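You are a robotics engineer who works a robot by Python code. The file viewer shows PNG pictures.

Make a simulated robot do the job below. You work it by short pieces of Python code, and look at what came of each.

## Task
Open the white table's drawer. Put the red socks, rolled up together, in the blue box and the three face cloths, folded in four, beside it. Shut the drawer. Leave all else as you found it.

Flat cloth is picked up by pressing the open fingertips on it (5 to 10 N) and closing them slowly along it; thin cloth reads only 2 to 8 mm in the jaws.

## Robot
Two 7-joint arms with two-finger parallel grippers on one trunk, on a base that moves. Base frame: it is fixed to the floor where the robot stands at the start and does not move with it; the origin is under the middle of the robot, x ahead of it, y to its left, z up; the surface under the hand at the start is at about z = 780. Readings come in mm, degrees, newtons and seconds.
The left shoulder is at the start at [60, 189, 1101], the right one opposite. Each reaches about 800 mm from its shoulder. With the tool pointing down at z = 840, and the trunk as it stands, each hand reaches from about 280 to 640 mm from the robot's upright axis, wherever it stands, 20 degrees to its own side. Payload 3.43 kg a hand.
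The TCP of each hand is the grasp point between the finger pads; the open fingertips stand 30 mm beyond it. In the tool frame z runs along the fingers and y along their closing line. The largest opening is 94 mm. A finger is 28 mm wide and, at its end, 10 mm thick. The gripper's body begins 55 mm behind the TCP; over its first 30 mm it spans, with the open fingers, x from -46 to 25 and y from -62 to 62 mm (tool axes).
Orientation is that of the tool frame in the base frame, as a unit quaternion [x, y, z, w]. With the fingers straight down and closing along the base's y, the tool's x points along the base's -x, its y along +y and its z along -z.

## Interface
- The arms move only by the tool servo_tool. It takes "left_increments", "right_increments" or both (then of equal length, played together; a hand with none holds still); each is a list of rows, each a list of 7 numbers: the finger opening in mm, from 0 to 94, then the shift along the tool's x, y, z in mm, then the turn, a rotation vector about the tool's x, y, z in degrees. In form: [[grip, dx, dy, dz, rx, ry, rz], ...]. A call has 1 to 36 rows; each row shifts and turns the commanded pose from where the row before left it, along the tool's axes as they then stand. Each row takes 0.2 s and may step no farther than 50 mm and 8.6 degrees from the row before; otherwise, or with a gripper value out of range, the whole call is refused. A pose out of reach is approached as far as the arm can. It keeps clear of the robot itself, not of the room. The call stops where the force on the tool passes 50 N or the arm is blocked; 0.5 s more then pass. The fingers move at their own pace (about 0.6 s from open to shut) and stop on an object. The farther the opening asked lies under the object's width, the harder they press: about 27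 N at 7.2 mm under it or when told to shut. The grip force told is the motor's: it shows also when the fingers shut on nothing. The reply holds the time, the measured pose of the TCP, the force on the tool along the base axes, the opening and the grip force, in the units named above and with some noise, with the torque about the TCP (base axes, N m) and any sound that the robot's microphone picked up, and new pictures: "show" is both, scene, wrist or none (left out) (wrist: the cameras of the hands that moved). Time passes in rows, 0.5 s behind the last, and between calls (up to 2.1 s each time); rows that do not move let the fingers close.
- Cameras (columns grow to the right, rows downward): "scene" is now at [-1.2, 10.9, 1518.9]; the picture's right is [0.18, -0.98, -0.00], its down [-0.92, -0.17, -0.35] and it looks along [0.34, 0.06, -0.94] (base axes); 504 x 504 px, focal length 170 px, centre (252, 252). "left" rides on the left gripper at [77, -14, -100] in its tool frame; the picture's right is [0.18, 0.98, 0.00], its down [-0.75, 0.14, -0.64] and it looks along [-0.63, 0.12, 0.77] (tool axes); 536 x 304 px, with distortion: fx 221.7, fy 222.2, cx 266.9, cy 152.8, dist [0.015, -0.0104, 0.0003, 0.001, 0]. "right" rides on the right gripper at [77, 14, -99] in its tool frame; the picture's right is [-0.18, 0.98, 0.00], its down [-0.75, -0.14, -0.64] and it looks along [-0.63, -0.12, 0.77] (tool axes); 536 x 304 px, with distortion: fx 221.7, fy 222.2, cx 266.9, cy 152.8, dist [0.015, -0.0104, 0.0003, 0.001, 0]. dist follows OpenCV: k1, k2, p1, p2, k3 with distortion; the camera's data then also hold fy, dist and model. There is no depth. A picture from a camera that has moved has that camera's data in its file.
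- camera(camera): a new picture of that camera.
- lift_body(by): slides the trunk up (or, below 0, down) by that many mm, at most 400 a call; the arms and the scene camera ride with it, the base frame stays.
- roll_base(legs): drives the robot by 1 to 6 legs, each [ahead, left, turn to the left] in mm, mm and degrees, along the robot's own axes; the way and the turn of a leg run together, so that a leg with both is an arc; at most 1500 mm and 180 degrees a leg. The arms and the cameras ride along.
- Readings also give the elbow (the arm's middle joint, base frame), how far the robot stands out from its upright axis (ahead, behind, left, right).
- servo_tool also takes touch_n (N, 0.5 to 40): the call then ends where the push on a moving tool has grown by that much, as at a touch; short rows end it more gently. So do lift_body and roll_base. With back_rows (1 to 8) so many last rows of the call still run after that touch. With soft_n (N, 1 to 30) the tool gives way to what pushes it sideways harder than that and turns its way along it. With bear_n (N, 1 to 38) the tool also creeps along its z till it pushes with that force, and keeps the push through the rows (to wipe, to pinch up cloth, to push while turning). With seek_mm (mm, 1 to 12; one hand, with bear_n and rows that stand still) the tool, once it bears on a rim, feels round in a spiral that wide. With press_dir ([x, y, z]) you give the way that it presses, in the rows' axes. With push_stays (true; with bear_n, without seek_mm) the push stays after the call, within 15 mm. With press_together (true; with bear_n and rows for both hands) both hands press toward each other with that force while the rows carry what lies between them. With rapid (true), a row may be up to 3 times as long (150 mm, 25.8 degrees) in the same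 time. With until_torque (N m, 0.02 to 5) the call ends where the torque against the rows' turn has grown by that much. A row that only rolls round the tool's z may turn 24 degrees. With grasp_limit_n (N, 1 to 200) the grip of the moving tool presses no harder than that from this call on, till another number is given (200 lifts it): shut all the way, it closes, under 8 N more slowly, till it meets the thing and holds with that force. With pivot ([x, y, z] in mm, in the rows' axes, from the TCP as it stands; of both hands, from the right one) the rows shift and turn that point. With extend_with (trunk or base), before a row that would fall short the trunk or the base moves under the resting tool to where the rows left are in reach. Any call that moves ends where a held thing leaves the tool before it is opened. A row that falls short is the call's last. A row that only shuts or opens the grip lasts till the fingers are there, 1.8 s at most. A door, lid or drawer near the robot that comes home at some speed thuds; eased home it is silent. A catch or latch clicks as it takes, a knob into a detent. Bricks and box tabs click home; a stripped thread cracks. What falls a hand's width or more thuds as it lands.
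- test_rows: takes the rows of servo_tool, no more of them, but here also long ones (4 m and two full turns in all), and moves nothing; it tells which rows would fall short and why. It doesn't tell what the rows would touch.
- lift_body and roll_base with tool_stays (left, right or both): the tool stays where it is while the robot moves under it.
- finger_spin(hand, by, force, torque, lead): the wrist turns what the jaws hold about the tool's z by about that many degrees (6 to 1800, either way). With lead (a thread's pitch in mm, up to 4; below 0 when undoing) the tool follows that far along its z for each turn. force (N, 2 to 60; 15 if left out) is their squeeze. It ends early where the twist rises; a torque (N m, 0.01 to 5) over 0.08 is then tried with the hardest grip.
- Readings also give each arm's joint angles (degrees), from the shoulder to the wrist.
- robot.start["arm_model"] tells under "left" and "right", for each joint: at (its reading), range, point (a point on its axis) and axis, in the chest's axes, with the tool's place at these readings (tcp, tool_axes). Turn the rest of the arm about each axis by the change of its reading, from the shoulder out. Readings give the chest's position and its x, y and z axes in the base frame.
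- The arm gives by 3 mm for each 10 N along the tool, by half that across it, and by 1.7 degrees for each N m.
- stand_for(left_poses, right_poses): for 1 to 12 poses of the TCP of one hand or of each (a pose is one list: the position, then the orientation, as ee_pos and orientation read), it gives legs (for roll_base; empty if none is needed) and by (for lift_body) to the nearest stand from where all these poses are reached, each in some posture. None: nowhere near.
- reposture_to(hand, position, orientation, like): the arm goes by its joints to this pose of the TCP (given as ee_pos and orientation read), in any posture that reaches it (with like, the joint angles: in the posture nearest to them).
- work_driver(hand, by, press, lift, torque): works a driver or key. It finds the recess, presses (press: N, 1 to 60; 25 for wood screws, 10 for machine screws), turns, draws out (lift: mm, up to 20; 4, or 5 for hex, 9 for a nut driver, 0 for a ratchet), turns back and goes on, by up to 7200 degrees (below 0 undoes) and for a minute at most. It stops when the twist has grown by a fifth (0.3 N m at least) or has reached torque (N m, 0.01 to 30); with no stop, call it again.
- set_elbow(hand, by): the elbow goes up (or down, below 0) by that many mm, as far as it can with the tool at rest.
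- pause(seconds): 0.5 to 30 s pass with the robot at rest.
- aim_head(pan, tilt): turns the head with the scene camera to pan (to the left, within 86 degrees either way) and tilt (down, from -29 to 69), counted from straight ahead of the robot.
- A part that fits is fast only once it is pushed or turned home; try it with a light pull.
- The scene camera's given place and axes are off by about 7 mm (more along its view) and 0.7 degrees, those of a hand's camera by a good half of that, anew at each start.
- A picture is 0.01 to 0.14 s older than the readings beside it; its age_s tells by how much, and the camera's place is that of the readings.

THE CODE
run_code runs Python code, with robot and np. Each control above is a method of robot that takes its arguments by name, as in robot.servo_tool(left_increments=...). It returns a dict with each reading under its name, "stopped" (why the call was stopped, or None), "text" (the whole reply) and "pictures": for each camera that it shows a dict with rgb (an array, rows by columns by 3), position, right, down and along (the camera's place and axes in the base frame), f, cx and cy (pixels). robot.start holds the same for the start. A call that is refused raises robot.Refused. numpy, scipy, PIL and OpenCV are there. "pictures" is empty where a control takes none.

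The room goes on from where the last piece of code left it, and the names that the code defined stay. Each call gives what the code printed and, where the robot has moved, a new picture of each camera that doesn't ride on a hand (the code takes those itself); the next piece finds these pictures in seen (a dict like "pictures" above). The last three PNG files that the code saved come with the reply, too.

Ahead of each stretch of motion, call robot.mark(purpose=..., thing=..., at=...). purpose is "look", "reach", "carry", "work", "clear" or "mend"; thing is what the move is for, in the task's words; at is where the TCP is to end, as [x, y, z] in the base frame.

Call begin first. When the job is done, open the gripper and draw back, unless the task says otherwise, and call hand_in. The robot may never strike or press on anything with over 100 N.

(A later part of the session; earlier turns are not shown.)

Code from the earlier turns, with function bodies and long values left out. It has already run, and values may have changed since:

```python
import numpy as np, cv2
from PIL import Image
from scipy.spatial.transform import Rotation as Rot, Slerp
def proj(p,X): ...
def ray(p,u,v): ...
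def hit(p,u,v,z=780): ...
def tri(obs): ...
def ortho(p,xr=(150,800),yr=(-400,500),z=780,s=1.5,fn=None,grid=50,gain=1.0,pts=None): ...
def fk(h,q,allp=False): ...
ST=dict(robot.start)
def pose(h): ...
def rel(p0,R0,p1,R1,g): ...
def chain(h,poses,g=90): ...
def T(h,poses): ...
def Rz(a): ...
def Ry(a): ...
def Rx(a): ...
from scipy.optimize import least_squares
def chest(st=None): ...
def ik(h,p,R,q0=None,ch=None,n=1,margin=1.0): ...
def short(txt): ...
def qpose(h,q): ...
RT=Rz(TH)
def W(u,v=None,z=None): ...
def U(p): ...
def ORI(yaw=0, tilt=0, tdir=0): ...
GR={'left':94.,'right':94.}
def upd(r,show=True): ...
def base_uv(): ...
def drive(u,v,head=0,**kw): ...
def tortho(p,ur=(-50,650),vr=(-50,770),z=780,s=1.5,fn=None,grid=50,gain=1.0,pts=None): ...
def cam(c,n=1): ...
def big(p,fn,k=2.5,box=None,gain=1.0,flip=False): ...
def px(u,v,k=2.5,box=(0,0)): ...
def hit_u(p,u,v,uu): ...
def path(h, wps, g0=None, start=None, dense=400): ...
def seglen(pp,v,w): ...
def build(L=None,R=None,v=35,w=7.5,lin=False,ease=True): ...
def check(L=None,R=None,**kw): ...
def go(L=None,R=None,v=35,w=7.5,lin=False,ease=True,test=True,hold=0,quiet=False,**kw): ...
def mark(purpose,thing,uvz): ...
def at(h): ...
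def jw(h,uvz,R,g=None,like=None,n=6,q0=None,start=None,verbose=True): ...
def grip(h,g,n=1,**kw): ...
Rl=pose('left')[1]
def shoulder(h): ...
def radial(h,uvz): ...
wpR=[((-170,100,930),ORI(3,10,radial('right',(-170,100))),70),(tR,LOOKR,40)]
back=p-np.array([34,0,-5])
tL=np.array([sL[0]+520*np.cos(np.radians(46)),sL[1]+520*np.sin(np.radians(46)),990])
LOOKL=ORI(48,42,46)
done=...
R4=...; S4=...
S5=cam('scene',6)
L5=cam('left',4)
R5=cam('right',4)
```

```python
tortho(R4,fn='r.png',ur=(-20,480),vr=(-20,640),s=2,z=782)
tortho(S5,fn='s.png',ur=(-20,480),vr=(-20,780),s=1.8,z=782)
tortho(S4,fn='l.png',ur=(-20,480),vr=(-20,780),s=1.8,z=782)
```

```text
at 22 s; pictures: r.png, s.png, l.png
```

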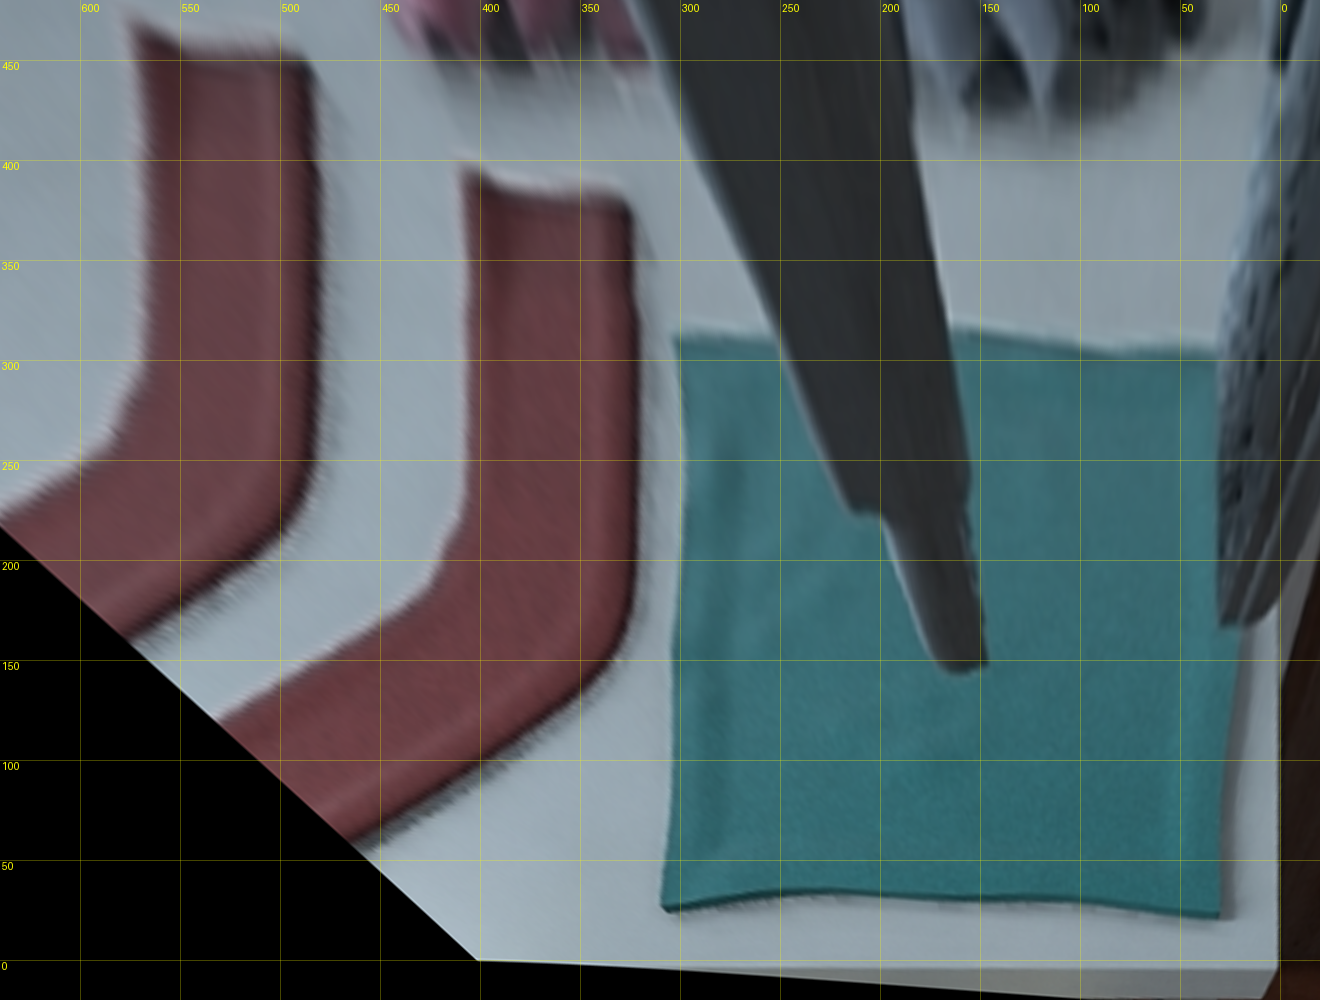

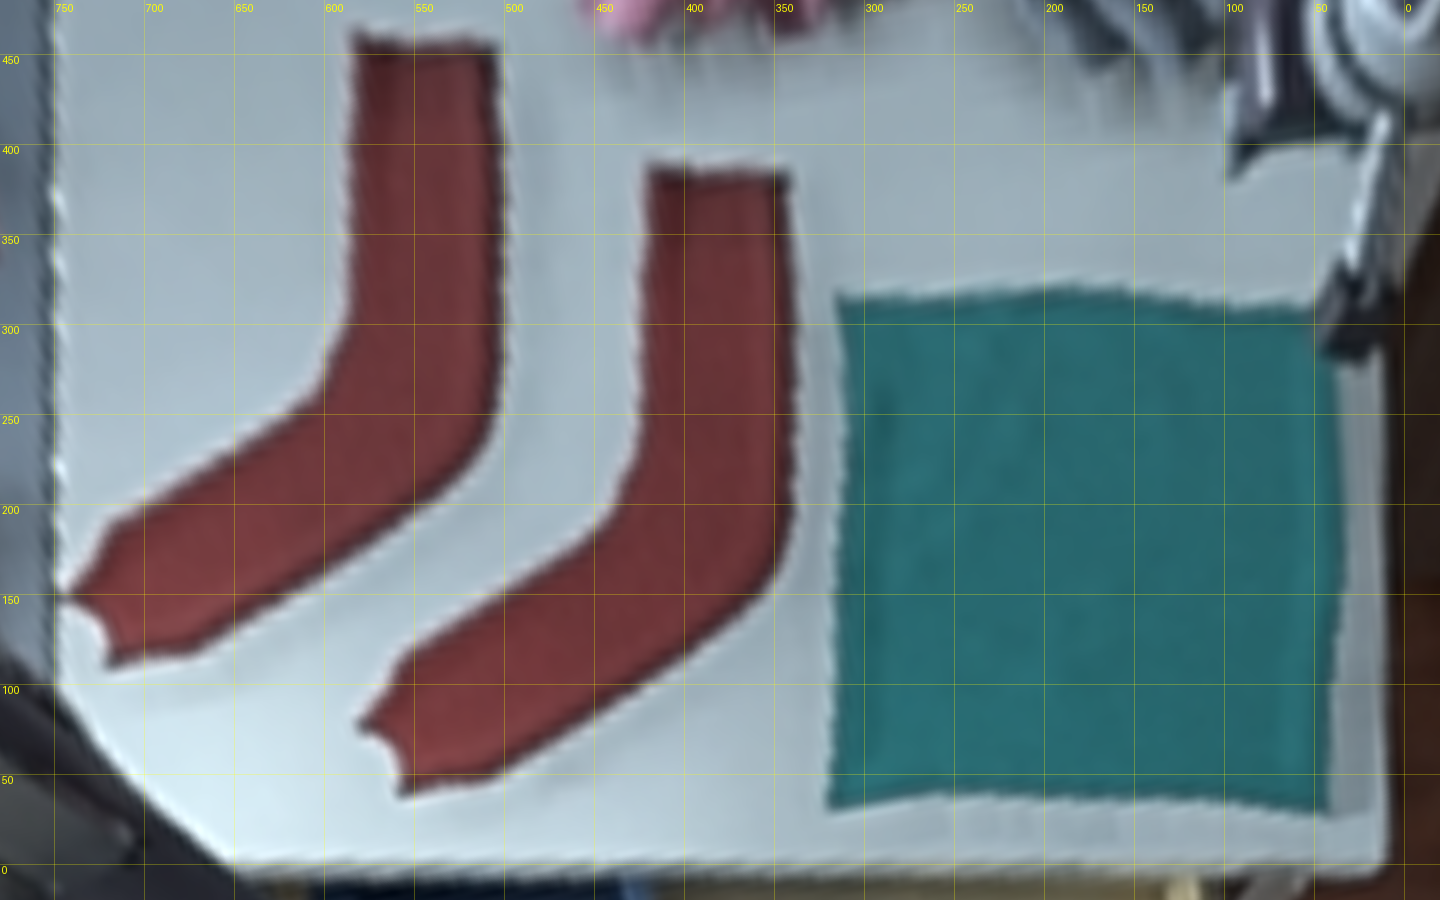

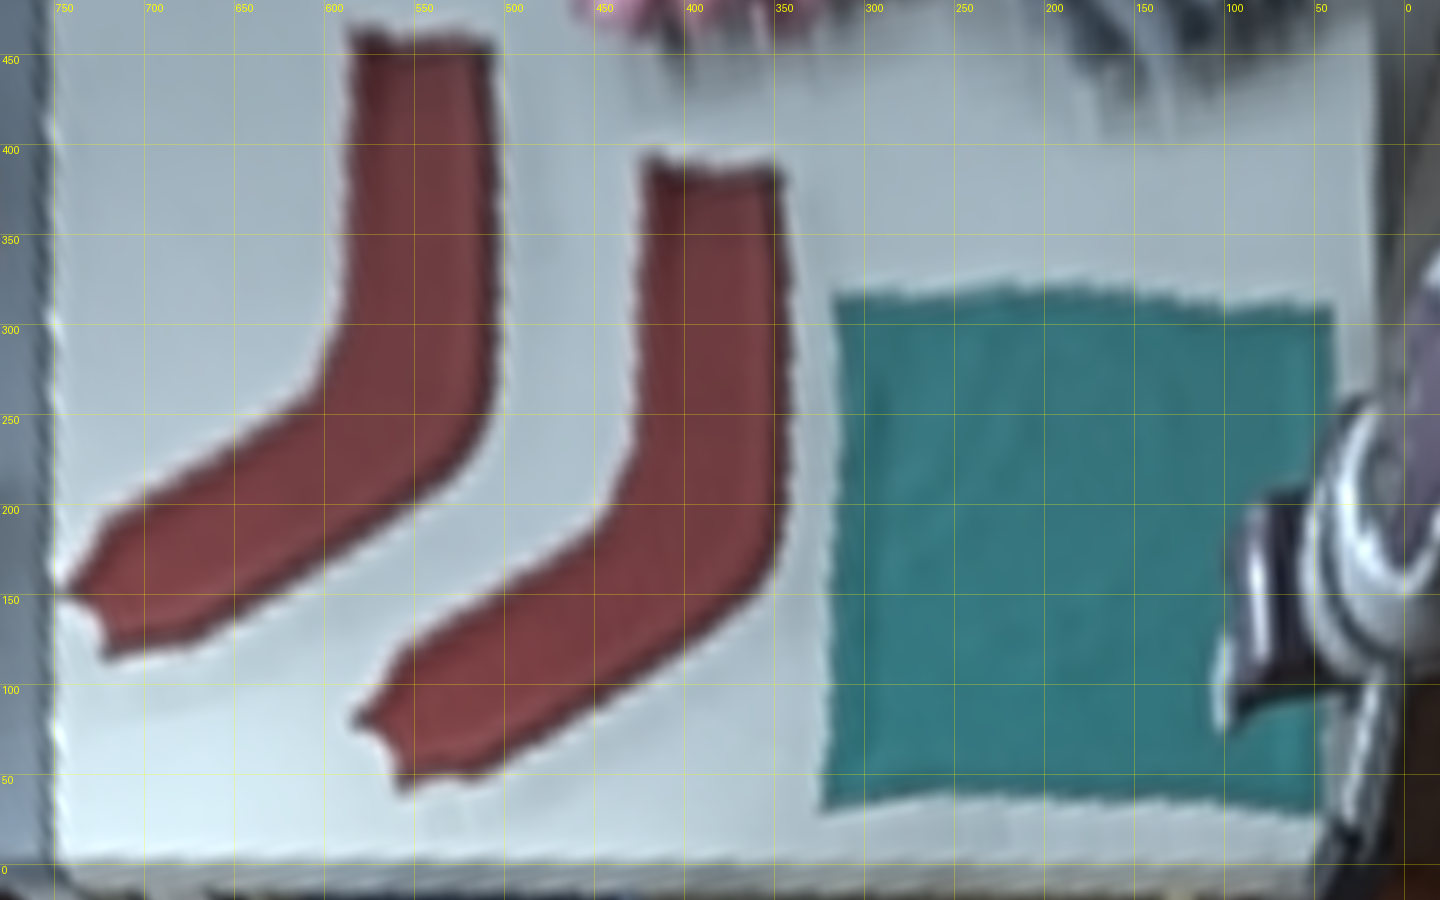

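```python
pairs=[(S5,(26,308),(29,321)),(S5,(23,27),(27,42)),(S5,(312,303),(316,316)),(S5,(380,325),(383,341)),(S5,(388,409),(388,421)),(S5,(451,486),(455,504)),(S5,(460,571),(460,584)),(S5,(39,540),(38,558)),(S5,(110,702),(110,720)),
       (S4,(26,308),(29,325)),(S4,(312,303),(316,318)),(S4,(309,23),(310,39)),(S4,(380,325),(385,344)),(S4,(388,409),(391,424)),(S4,(39,540),(41,560)),(S4,(110,702),(113,724))]
def corr(p,c):
    q=dict(p); M=np.stack([p['right'],p['down'],p['along']],1); M2=M@Rot.from_rotvec(np.radians(c[3:])).as_matrix()
    q['position']=p['position']+M@c[:3]; q['right'],q['down'],q['along']=M2.T; return q
def f(c):
    return np.r_[np.concatenate([(proj(corr(p,c),W(*a,782))-proj(p,W(*b,782)))/0.5 for p,a,b in pairs]),c[:3]/6,c[3:]/0.7]
o=least_squares(f,np.zeros(6)); CS=o.x; print(np.round(CS,2),np.round(o.fun[:-6]*0.5,1))
_cam=cam
def cam(c,n=1):
    p=_cam(c,n); return corr(p,CS) if c=='scene' else p
for yl,yr in ((0,0),(-90,90),(90,-90),(-45,45)):
    for h,vv,yw in(('left',280,yl),('right',48,yr)):
        print(h,yw,[ (round(ik(h,W(u,vv,z),ORI(yw,t,0),q0=[0,22,44,96,0,18,0])[0],1)) for u,z,t in((290,810,0),(165,930,0),(45,815,0),(45,815,20))])
```

```text
[ 5.47  2.85  1.61 -0.04  0.55  0.13] [-0.2  0.3  0.4  0.5 -0.5  0.2  0.   0.1 -0.7 -0.5  0.1  0.1 -0.7 -0.6
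  0.6 -0.3  0.1 -0.2  0.3  0.2 -0.3  0.1 -0.1 -0.1  0.2  0.2 -0.4 -0.1
  0.6 -0.   0.5  0. ]
left 0 [np.float64(0.0), np.float64(0.0), np.float64(0.0), np.float64(0.0)]
right 0 [np.float64(0.0), np.float64(0.0), np.float64(0.0), np.float64(0.0)]
left -90 [np.float64(0.0), np.float64(0.0), np.float64(0.0), np.float64(0.0)]
right 90 [np.float64(0.0), np.float64(0.0), np.float64(0.0), np.float64(0.0)]
left 90 [np.float64(0.0), np.float64(0.0), np.float64(0.0), np.float64(0.0)]
right -90 [np.float64(0.0), np.float64(0.0), np.float64(0.0), np.float64(0.0)]
left -45 [np.float64(0.0), np.float64(0.0), np.float64(0.0), np.float64(0.0)]
right 45 [np.float64(0.0), np.float64(0.0), np.float64(0.0), np.float64(0.0)]
at 22 s; pictures: none, as the robot has not moved
```

```python
pl=np.array([289,281,840.]); pr=np.array([285,45,840.])
wl=jw('left',pl+[0,20,25],ORI(-90),36,like=[-15,35,35,80,0,30,-75])+[(pl,ORI(-90),36)]
wr=[((265,65,900),ORI(50,12,4),38),(pr,ORI(90),36)]
print([np.round(w[0]) for w in wl])
check(L=wl,R=wr)
```

```text
left ik err 0.0 [-14, 52, 20, 58, 0, 51, -76]
[array([213., 735., 968.]), array([265., 660., 943.]), array([300., 575., 921.]), array([316., 484., 900.]), array([312., 391., 881.]), array([289., 301., 865.]), array([289., 281., 840.])]
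21 rows: every row is in reach
at 22 s; pictures: scene
```

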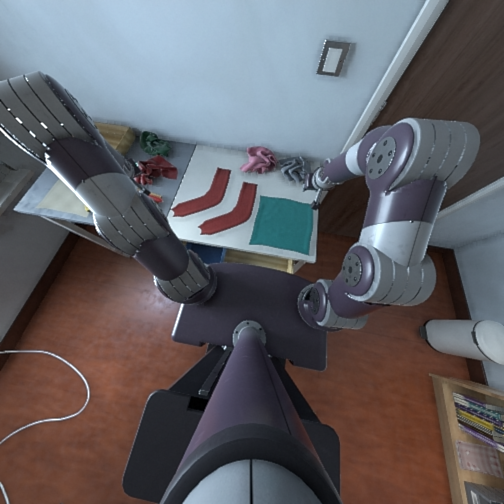

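```python
mark('reach',"teal face cloth",pl)
go(L=wl,R=wr,v=42)
def tips(h,g=None):
    p,R=pose(h); g=(ST[h+'_opening'] if g is None else g)/2
    return [U(p+R.apply([a,b*g,30])) for a in(-14,14) for b in(-1,1)]
def pair(fn='w.png',k=2,gain=1.25,n=2):
    Lp=cam('left',n);Rp=cam('right',n)
    a=big(Lp,'_a.jpg',k,gain=gain,flip=True);b=big(Rp,'_b.jpg',k,gain=gain,flip=True)
    im=Image.new('RGB',(a.width,a.height*2)); im.paste(a,(0,0)); im.paste(b,(0,a.height)); im.save(fn); return Lp,Rp
L6,R6=pair()
tortho(L6,fn='l.png',ur=(180,400),vr=(150,420),s=3,z=783,grid=20,pts=tips('left'))
tortho(R6,fn='r.png',ur=(180,400),vr=(-60,210),s=3,z=783,grid=20,pts=tips('right'))
```

```text
t 27.7 stopped: None
  left uvz [291.5 281.4 838.9] zdir [-0.    0.01 -1.  ] open 35.0 gf 0.0 F [-0.2 -0.2  0.2] q [-16, 66, -4, 72, 0, 46, -74]
  right uvz [287.   44.8 838.4] zdir [-0.  0. -1.] open 37.1 gf 0.0 F [-0.1  0.1  0.2] q [0, 50, 21, 65, 0, 44, -90]
   {"left joints allow a turn about the tool's z of": [90.0, -240.0], "right joints allow a turn about the tool's z of": [260.0, -80.0]}
at 28 s; pictures: scene, w.png, l.png, r.png
```

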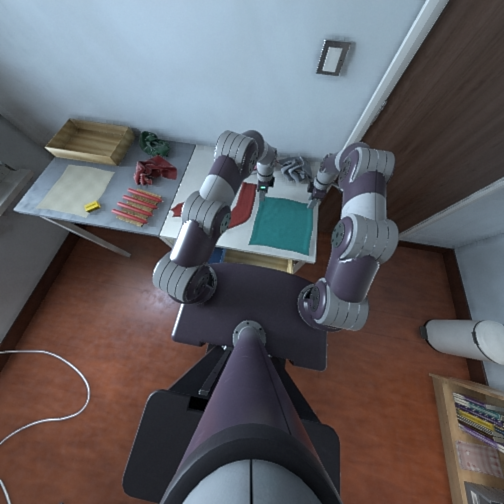

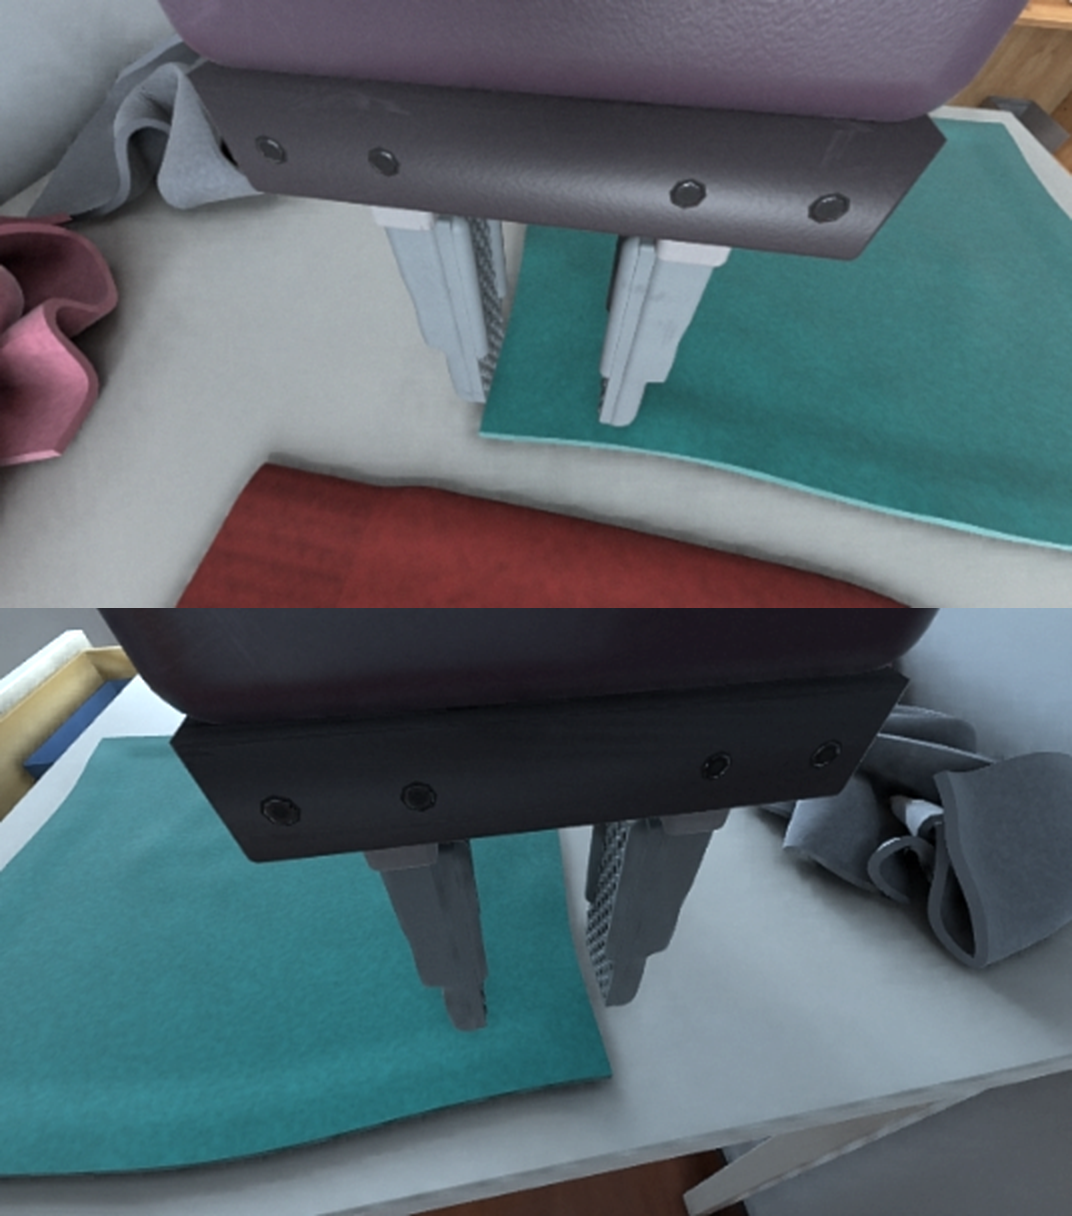

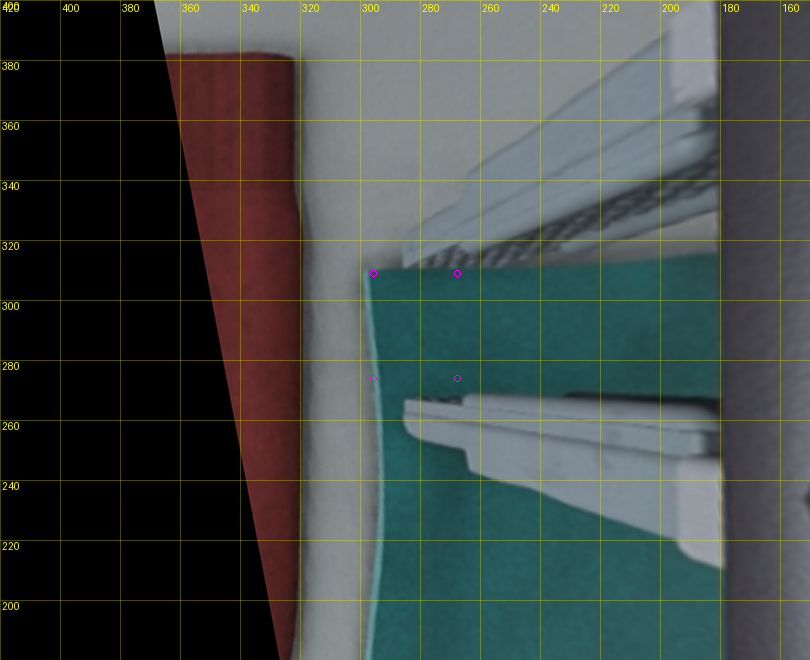

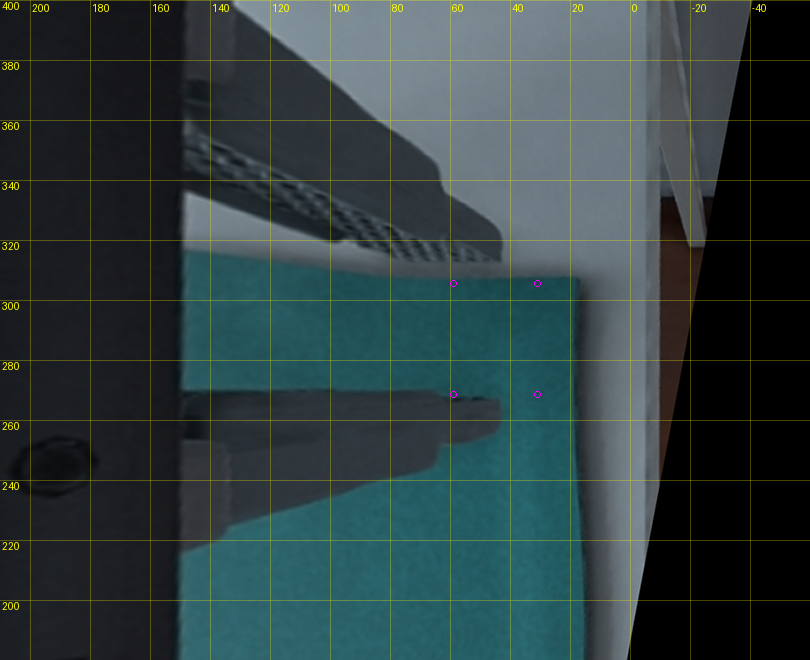

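```python
pl=np.array([286,276,817.]); pr=np.array([283.5,39,817.])
mark('reach',"teal face cloth",pl)
go(L=[(pl,ORI(-90),38)],R=[(pr,ORI(90),38)],v=12)
def pinch(hs,g0=38,f=7,step=5,pre=4,post=2):
    gs=[g0]*pre+list(np.arange(g0-step,0,-step))+[0]*(1+post)
    r=robot.servo_tool(**{h+'_increments':[[float(g),0,0,0,0,0,0] for g in gs] for h in hs},bear_n=f)
    for h in hs: GR[h]=0
    return upd(r)
mark('work',"teal face cloth",pl-[0,0,6])
r=pinch(['left','right'])
L7,R7=pair()
```

```text
t 28.6 stopped: None
  left uvz [284.9 276.  817.3] zdir [ 0. -0. -1.] open 37.7 gf 0.0 F [0.2 0.3 1.3] q [-17, 67, -3, 72, 0, 43, -74]
  right uvz [283.4  39.1 817. ] zdir [-0.  0. -1.] open 37.1 gf 0.1 F [-0.   0.3  0.2] q [1, 52, 22, 64, 0, 42, -91]
   {"left joints allow a turn about the tool's z of": [90.0, -240.0], "right joints allow a turn about the tool's z of": [260.0, -80.0]}
t 33.2 stopped: None
  left uvz [285.4 276.  815.8] zdir [-0.01 -0.   -1.  ] open 4.4 gf 27.1 F [-1.9 -1.3  9. ] q [-16, 68, -3, 71, 0, 44, -74]
  right uvz [283.6  39.6 810.4] zdir [ 0.  0. -1.] open 4.4 gf 26.9 F [-0.9  0.8  5.8] q [1, 53, 22, 63, 0, 41, -91]
   {"left joints allow a turn about the tool's z of": [90.0, -240.0], "right joints allow a turn about the tool's z of": [260.0, -80.0]}
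at 33 s; pictures: scene, w.png
```

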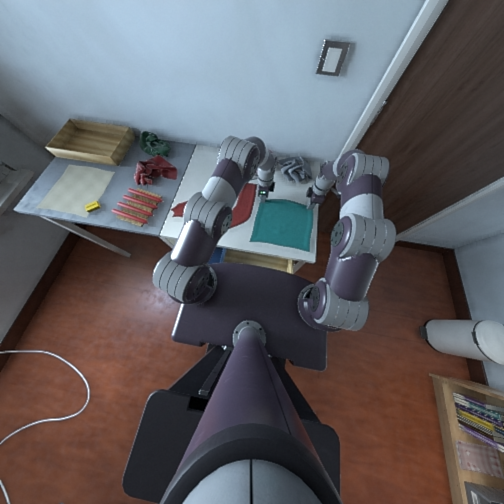

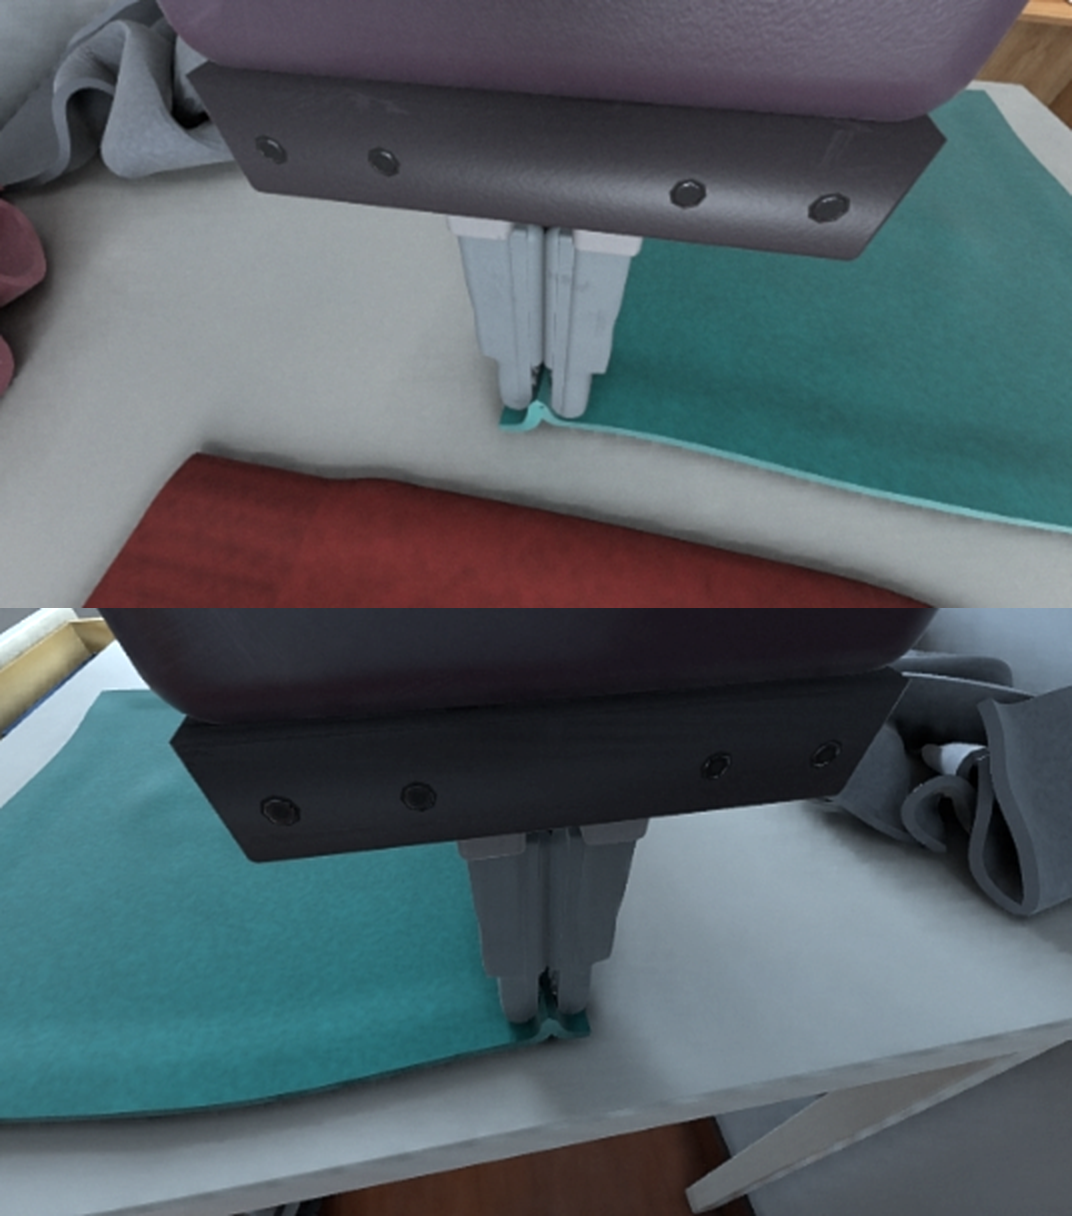

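```python
ZT={'left':815.5,'right':810.5}   # TCP height with the tips pressed on one layer
S7=cam('scene',5); tortho(S7,fn='s.png',ur=(-20,400),vr=(-20,420),s=2.2,z=783,grid=20)
def foldpath(h,u0,u1,v0,v1,yaw,H=85,tilt=25,zend=12,n=6):
    out=[]
    for s,hh in ((0.04,0.3),(0.22,0.75),(0.5,1.0),(0.78,0.72),(0.96,0.3),(1.0,zend/H)):
        t=tilt*min(1,s*1.15); R=ORI(yaw,t,0); zd=(RT.inv()*R).apply([0,0,1])
        tip=np.array([u0+(u1-u0)*s,v0+(v1-v0)*s,ZT[h]-30+hh*H])
        out.append((tip-30*zd,R,0))
    return out
wl=foldpath('left',285.4,66,276,276,-90); wr=foldpath('right',283.6,63,39.6,41,90)
check(L=wl,R=wr,v=20)
```

```text
16 rows: every row is in reach
at 33 s; pictures: scene, s.png
```

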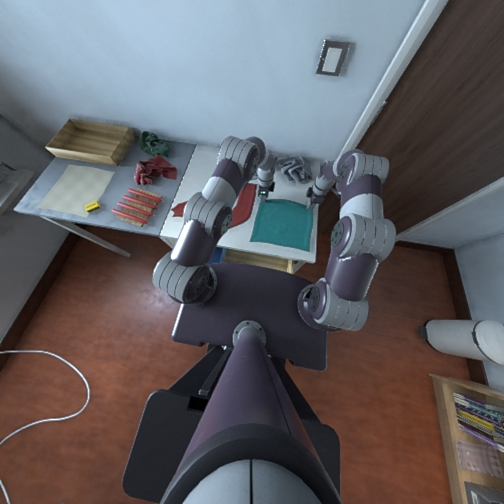

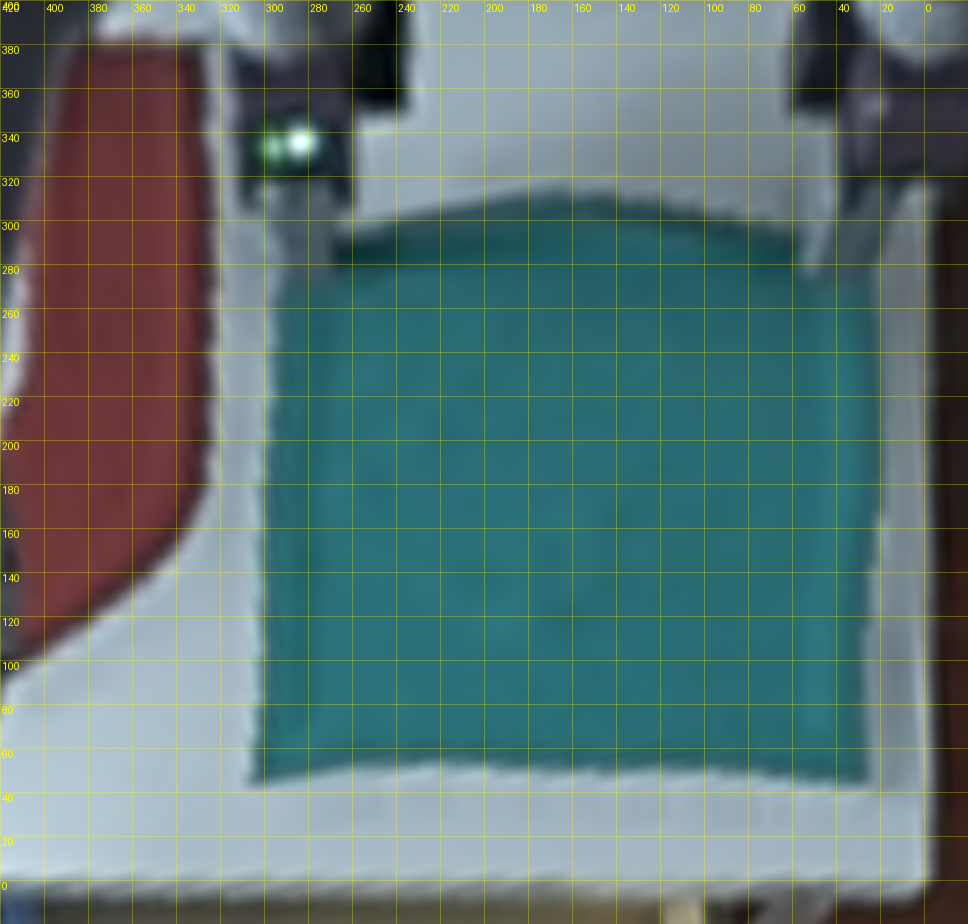

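```python
wl=foldpath('left',285.4,88,278,282,-90,H=82); wr=foldpath('right',283.6,86,38,42,90,H=82)
mark('work',"teal face cloth",wl[-1][0])
go(L=wl,R=wr,v=20)
L8,R8=pair()
S8=cam('scene',5); tortho(S8,fn='s.png',ur=(-20,400),vr=(-20,420),s=2.2,z=783,grid=20)
```

```text
t 36.7 stopped: None
  left uvz [ 75.2 280.7 820.9] zdir [ 0.43 -0.   -0.9 ] open 4.4 gf 27.3 F [-0.2 -1.9  1. ] q [-36, -17, 94, 82, -92, 14, 35]
  right uvz [ 73.1  42.8 817.8] zdir [ 0.42  0.   -0.91] open 4.1 gf 27.6 F [0.5 2.  1.4] q [1, 6, 62, 114, -2, -28, -90]
   {"left joints allow a turn about the tool's z of": [270.0, -130.0], "right joints allow a turn about the tool's z of": [260.0, -80.0]}
at 37 s; pictures: scene, w.png, s.png
```

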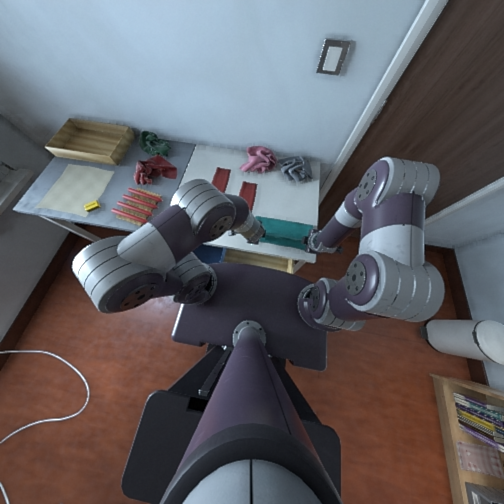

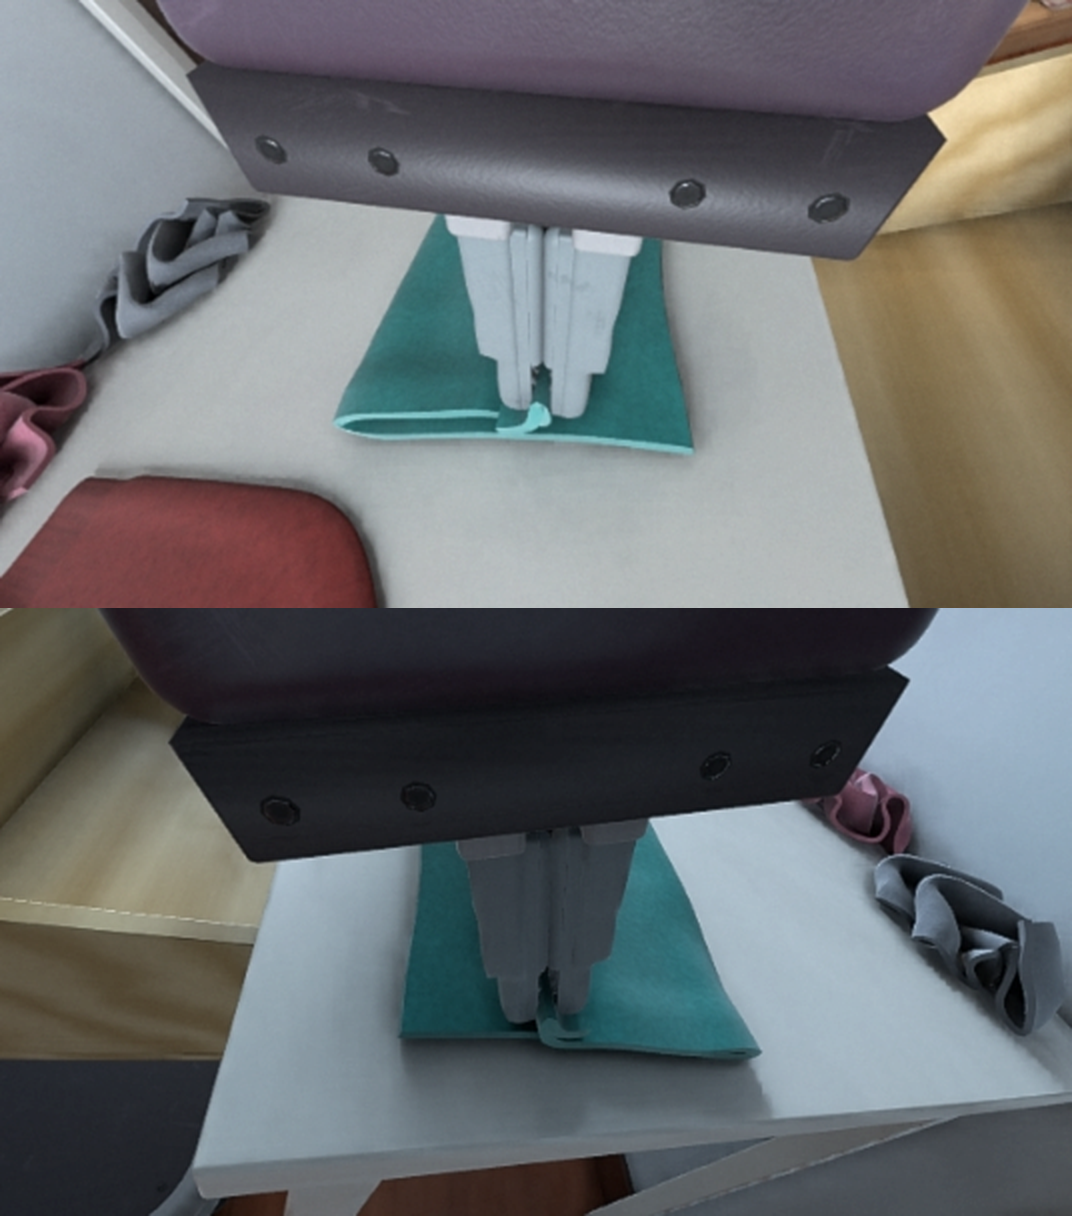

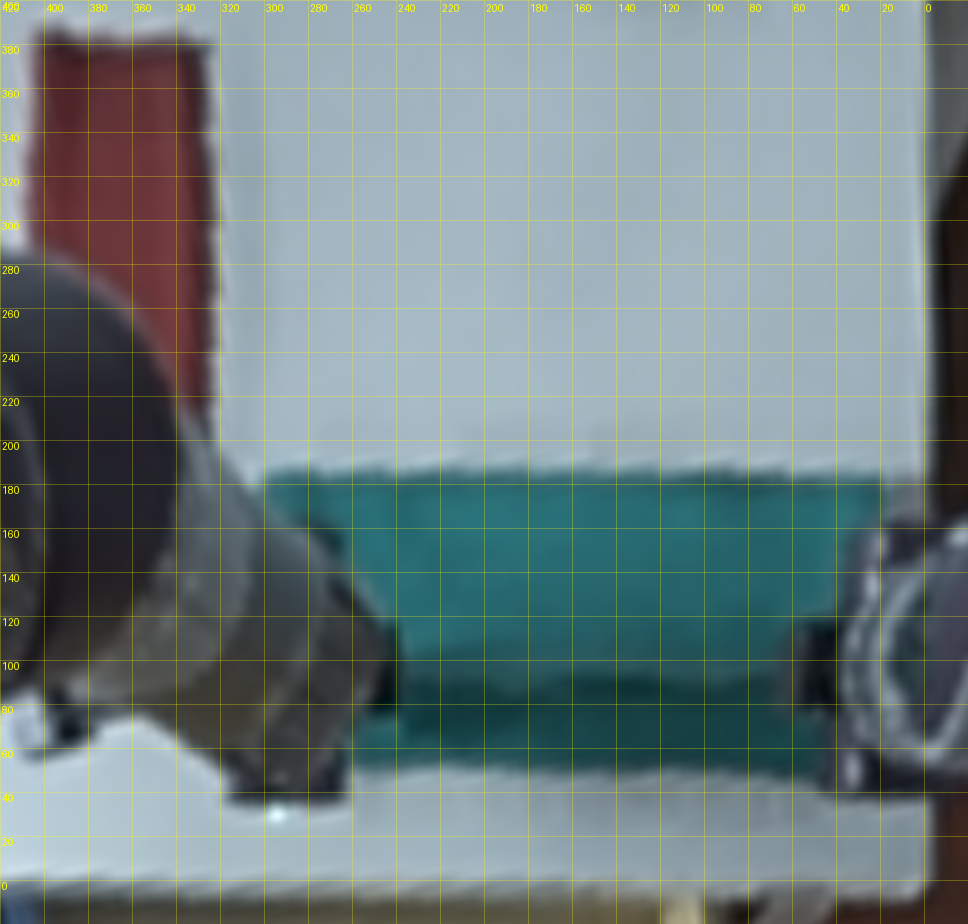

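```python
def tipat(h):
    p,R=pose(h); return U(p+R.apply([0,0,30]))
def TP(tip,R): return np.array(tip,float)-30*(RT.inv()*R).apply([0,0,1])
tl,tr=tipat('left'),tipat('right'); print(tl,tr)
Rl,Rr=ORI(-90,14,0),ORI(90,14,0)
mark('clear',"teal face cloth",TP(tl+[-8,-1,1],Rl))
go(L=[(TP(tl+[-8,-1,1],Rl),Rl,36)],R=[(TP(tr+[-8,1,1],Rr),Rr,36)],v=10,w=4,hold=1)
L9,R9=pair()
```

```text
[ 88.1300154  280.52496529 793.81071895] [ 85.54055021  42.91822802 790.51596761]
t 38.0 stopped: None
  left uvz [ 72.7 280.9 822.7] zdir [ 0.24  0.01 -0.97] open 36.0 gf 0.0 F [-0.4  0.5 -0.2] q [-32, 7, 62, 98, -80, 8, 20]
  right uvz [ 70.3  43.5 819.8] zdir [ 0.24 -0.   -0.97] open 35.4 gf 0.0 F [ 0.3 -0.   0.2] q [0, 9, 56, 112, 1, -11, -91]
   {"left joints allow a turn about the tool's z of": [260.0, -210.0], "right joints allow a turn about the tool's z of": [360.0, -80.0]}
at 38 s; pictures: scene, w.png
```

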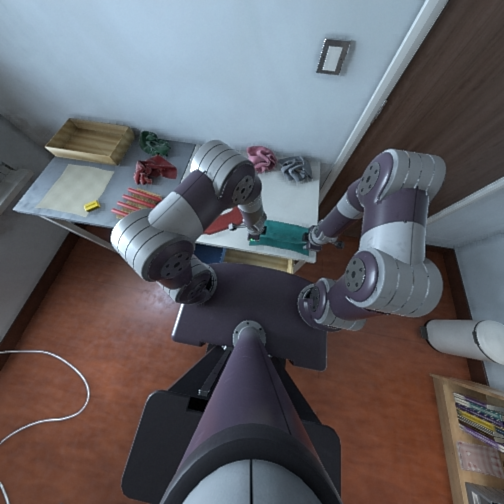

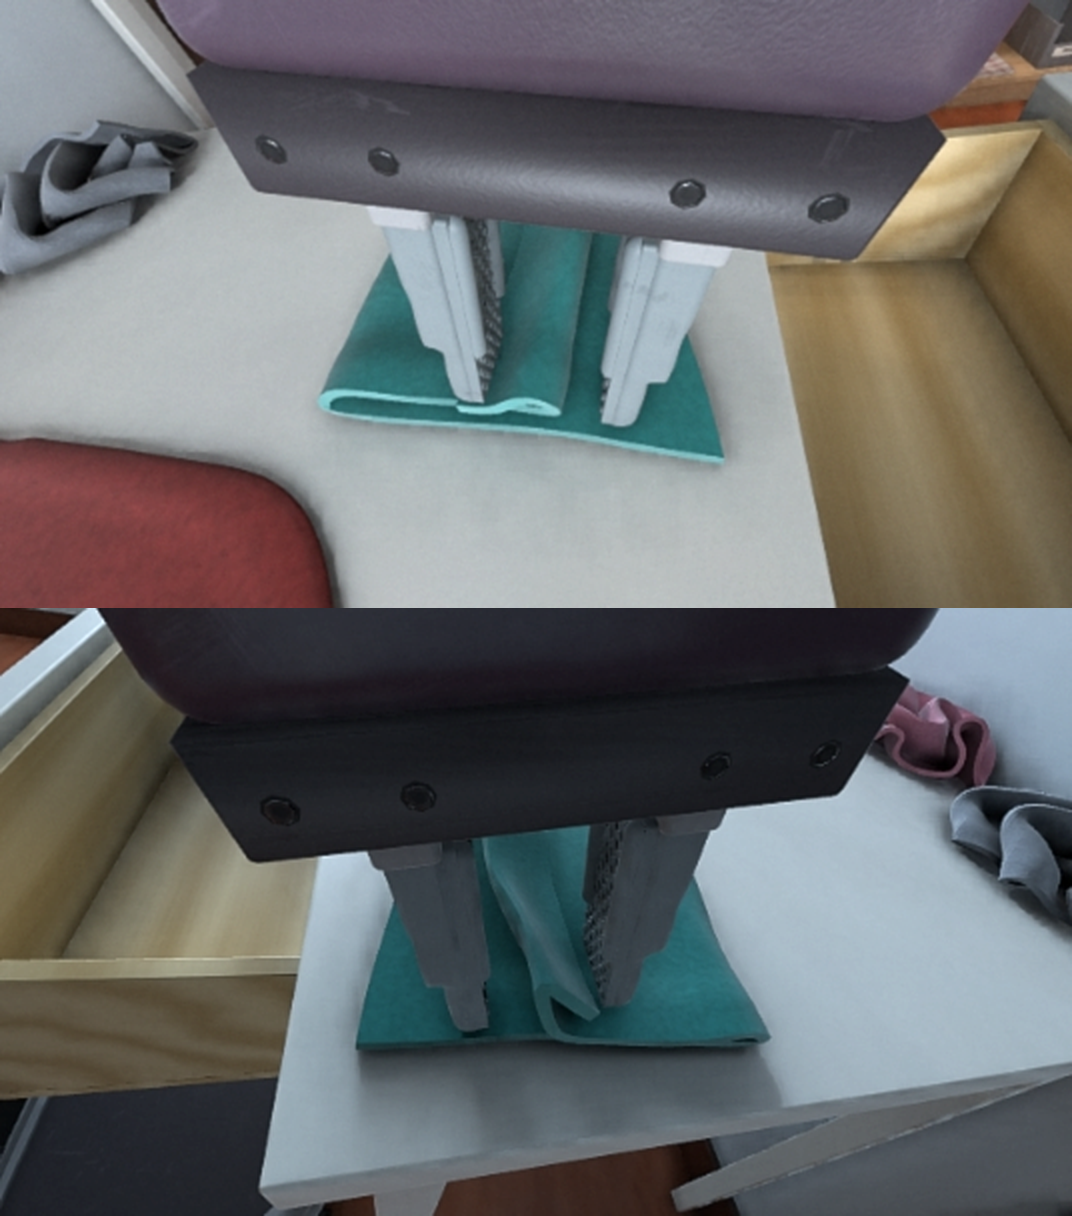

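```python
tl,tr=tipat('left'),tipat('right')
Rl,Rr=ORI(-90,4,0),ORI(90,4,0)
zl,zr=ZT['left']-30+8,ZT['right']-30+9
wl=[(TP([tl[0]-12,tl[1],zl],Rl),Rl,36),(TP([tl[0]-58,tl[1],zl],Rl),Rl,36)]
wr=[(TP([tr[0]-12,tr[1],zr],Rr),Rr,36),(TP([tr[0]-58,tr[1],zr],Rr),Rr,36)]
mark('work',"teal face cloth",wl[-1][0])
go(L=wl,R=wr,v=10,w=4)
L10,R10=pair()
```

```text
t 40.3 stopped: None
  left uvz [ 20.5 280.7 824.4] zdir [ 0.07 -0.01 -1.  ] open 36.0 gf 0.0 F [0.2 0.  0.5] q [-33, 20, 36, 120, -69, 2, 12]
  right uvz [ 17.6  42.8 818.8] zdir [ 0.08  0.   -1.  ] open 35.7 gf 0.2 F [0.4 0.2 0.2] q [1, 0, 62, 113, 4, 0, -95]
   {"left joints allow a turn about the tool's z of": [280.0, -220.0], "right joints allow a turn about the tool's z of": [360.0, -240.0]}
at 40 s; pictures: scene, w.png
```

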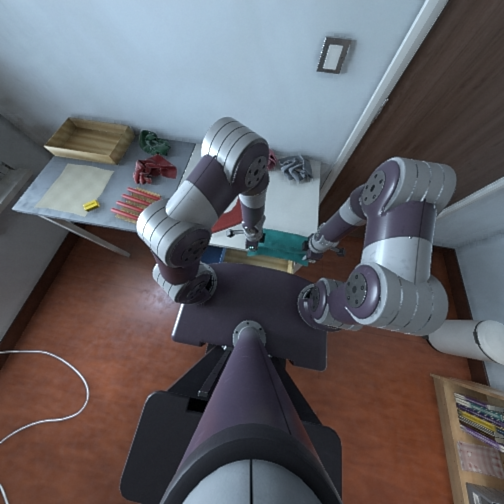

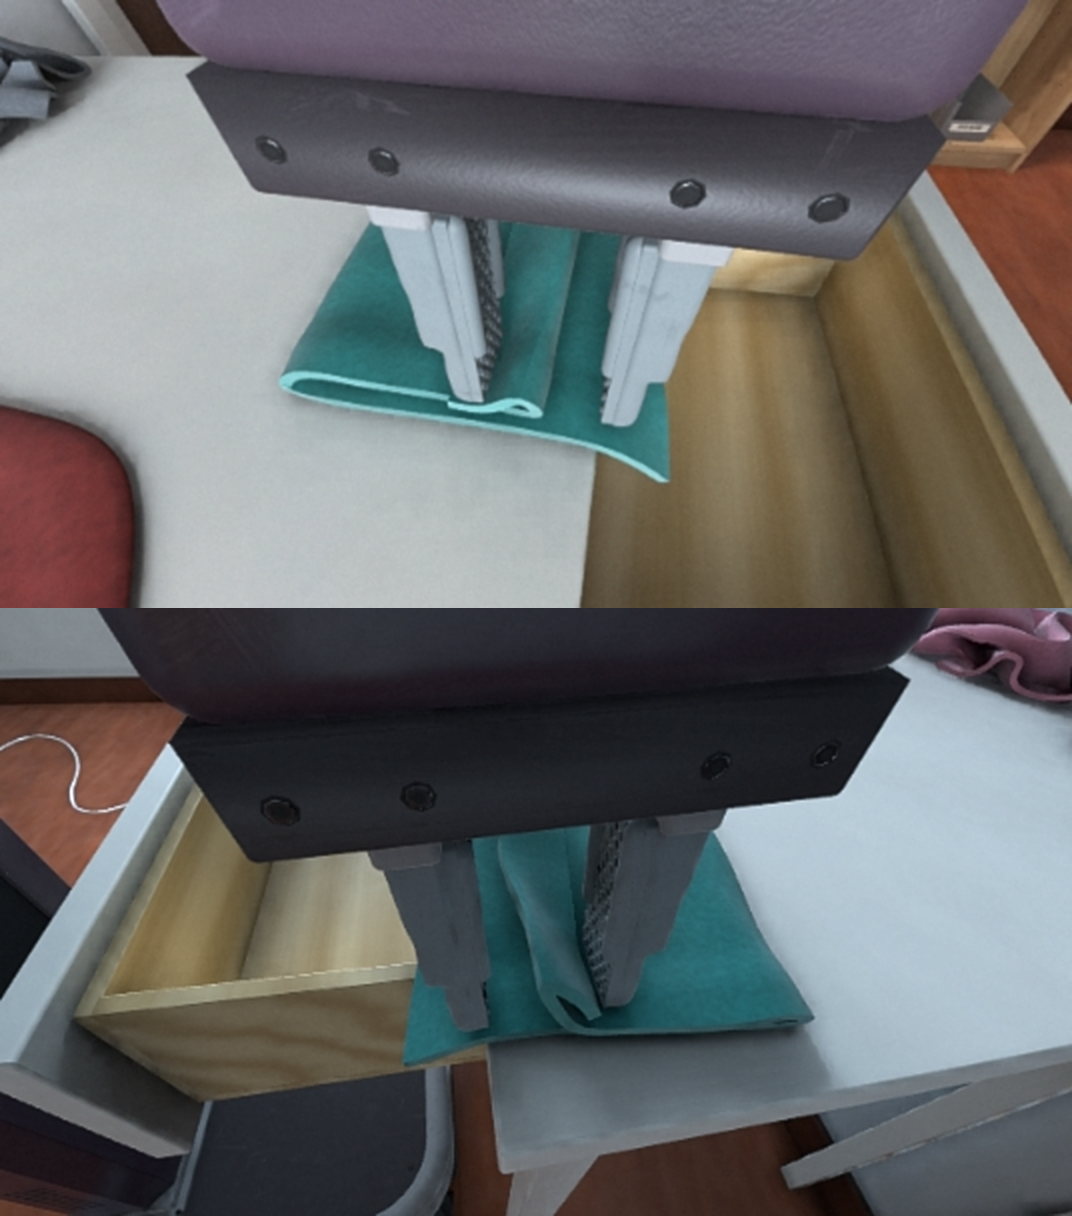

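```python
print(ST['chest position'])
tortho(L10,fn='l.png',ur=(-60,180),vr=(150,370),s=3.5,z=793,grid=20,pts=tips('left'))
tortho(R10,fn='r.png',ur=(-60,180),vr=(-40,180),s=3.5,z=789,grid=20,pts=tips('right'),gain=1.5)
S10=cam('scene',5); tortho(S10,fn='s.png',ur=(-60,200),vr=(-20,420),s=2.5,z=788,grid=20,gain=1.2)
```

```text
[16.2, -4.7, 1088.6]
at 40 s; pictures: l.png, r.png, s.png
```

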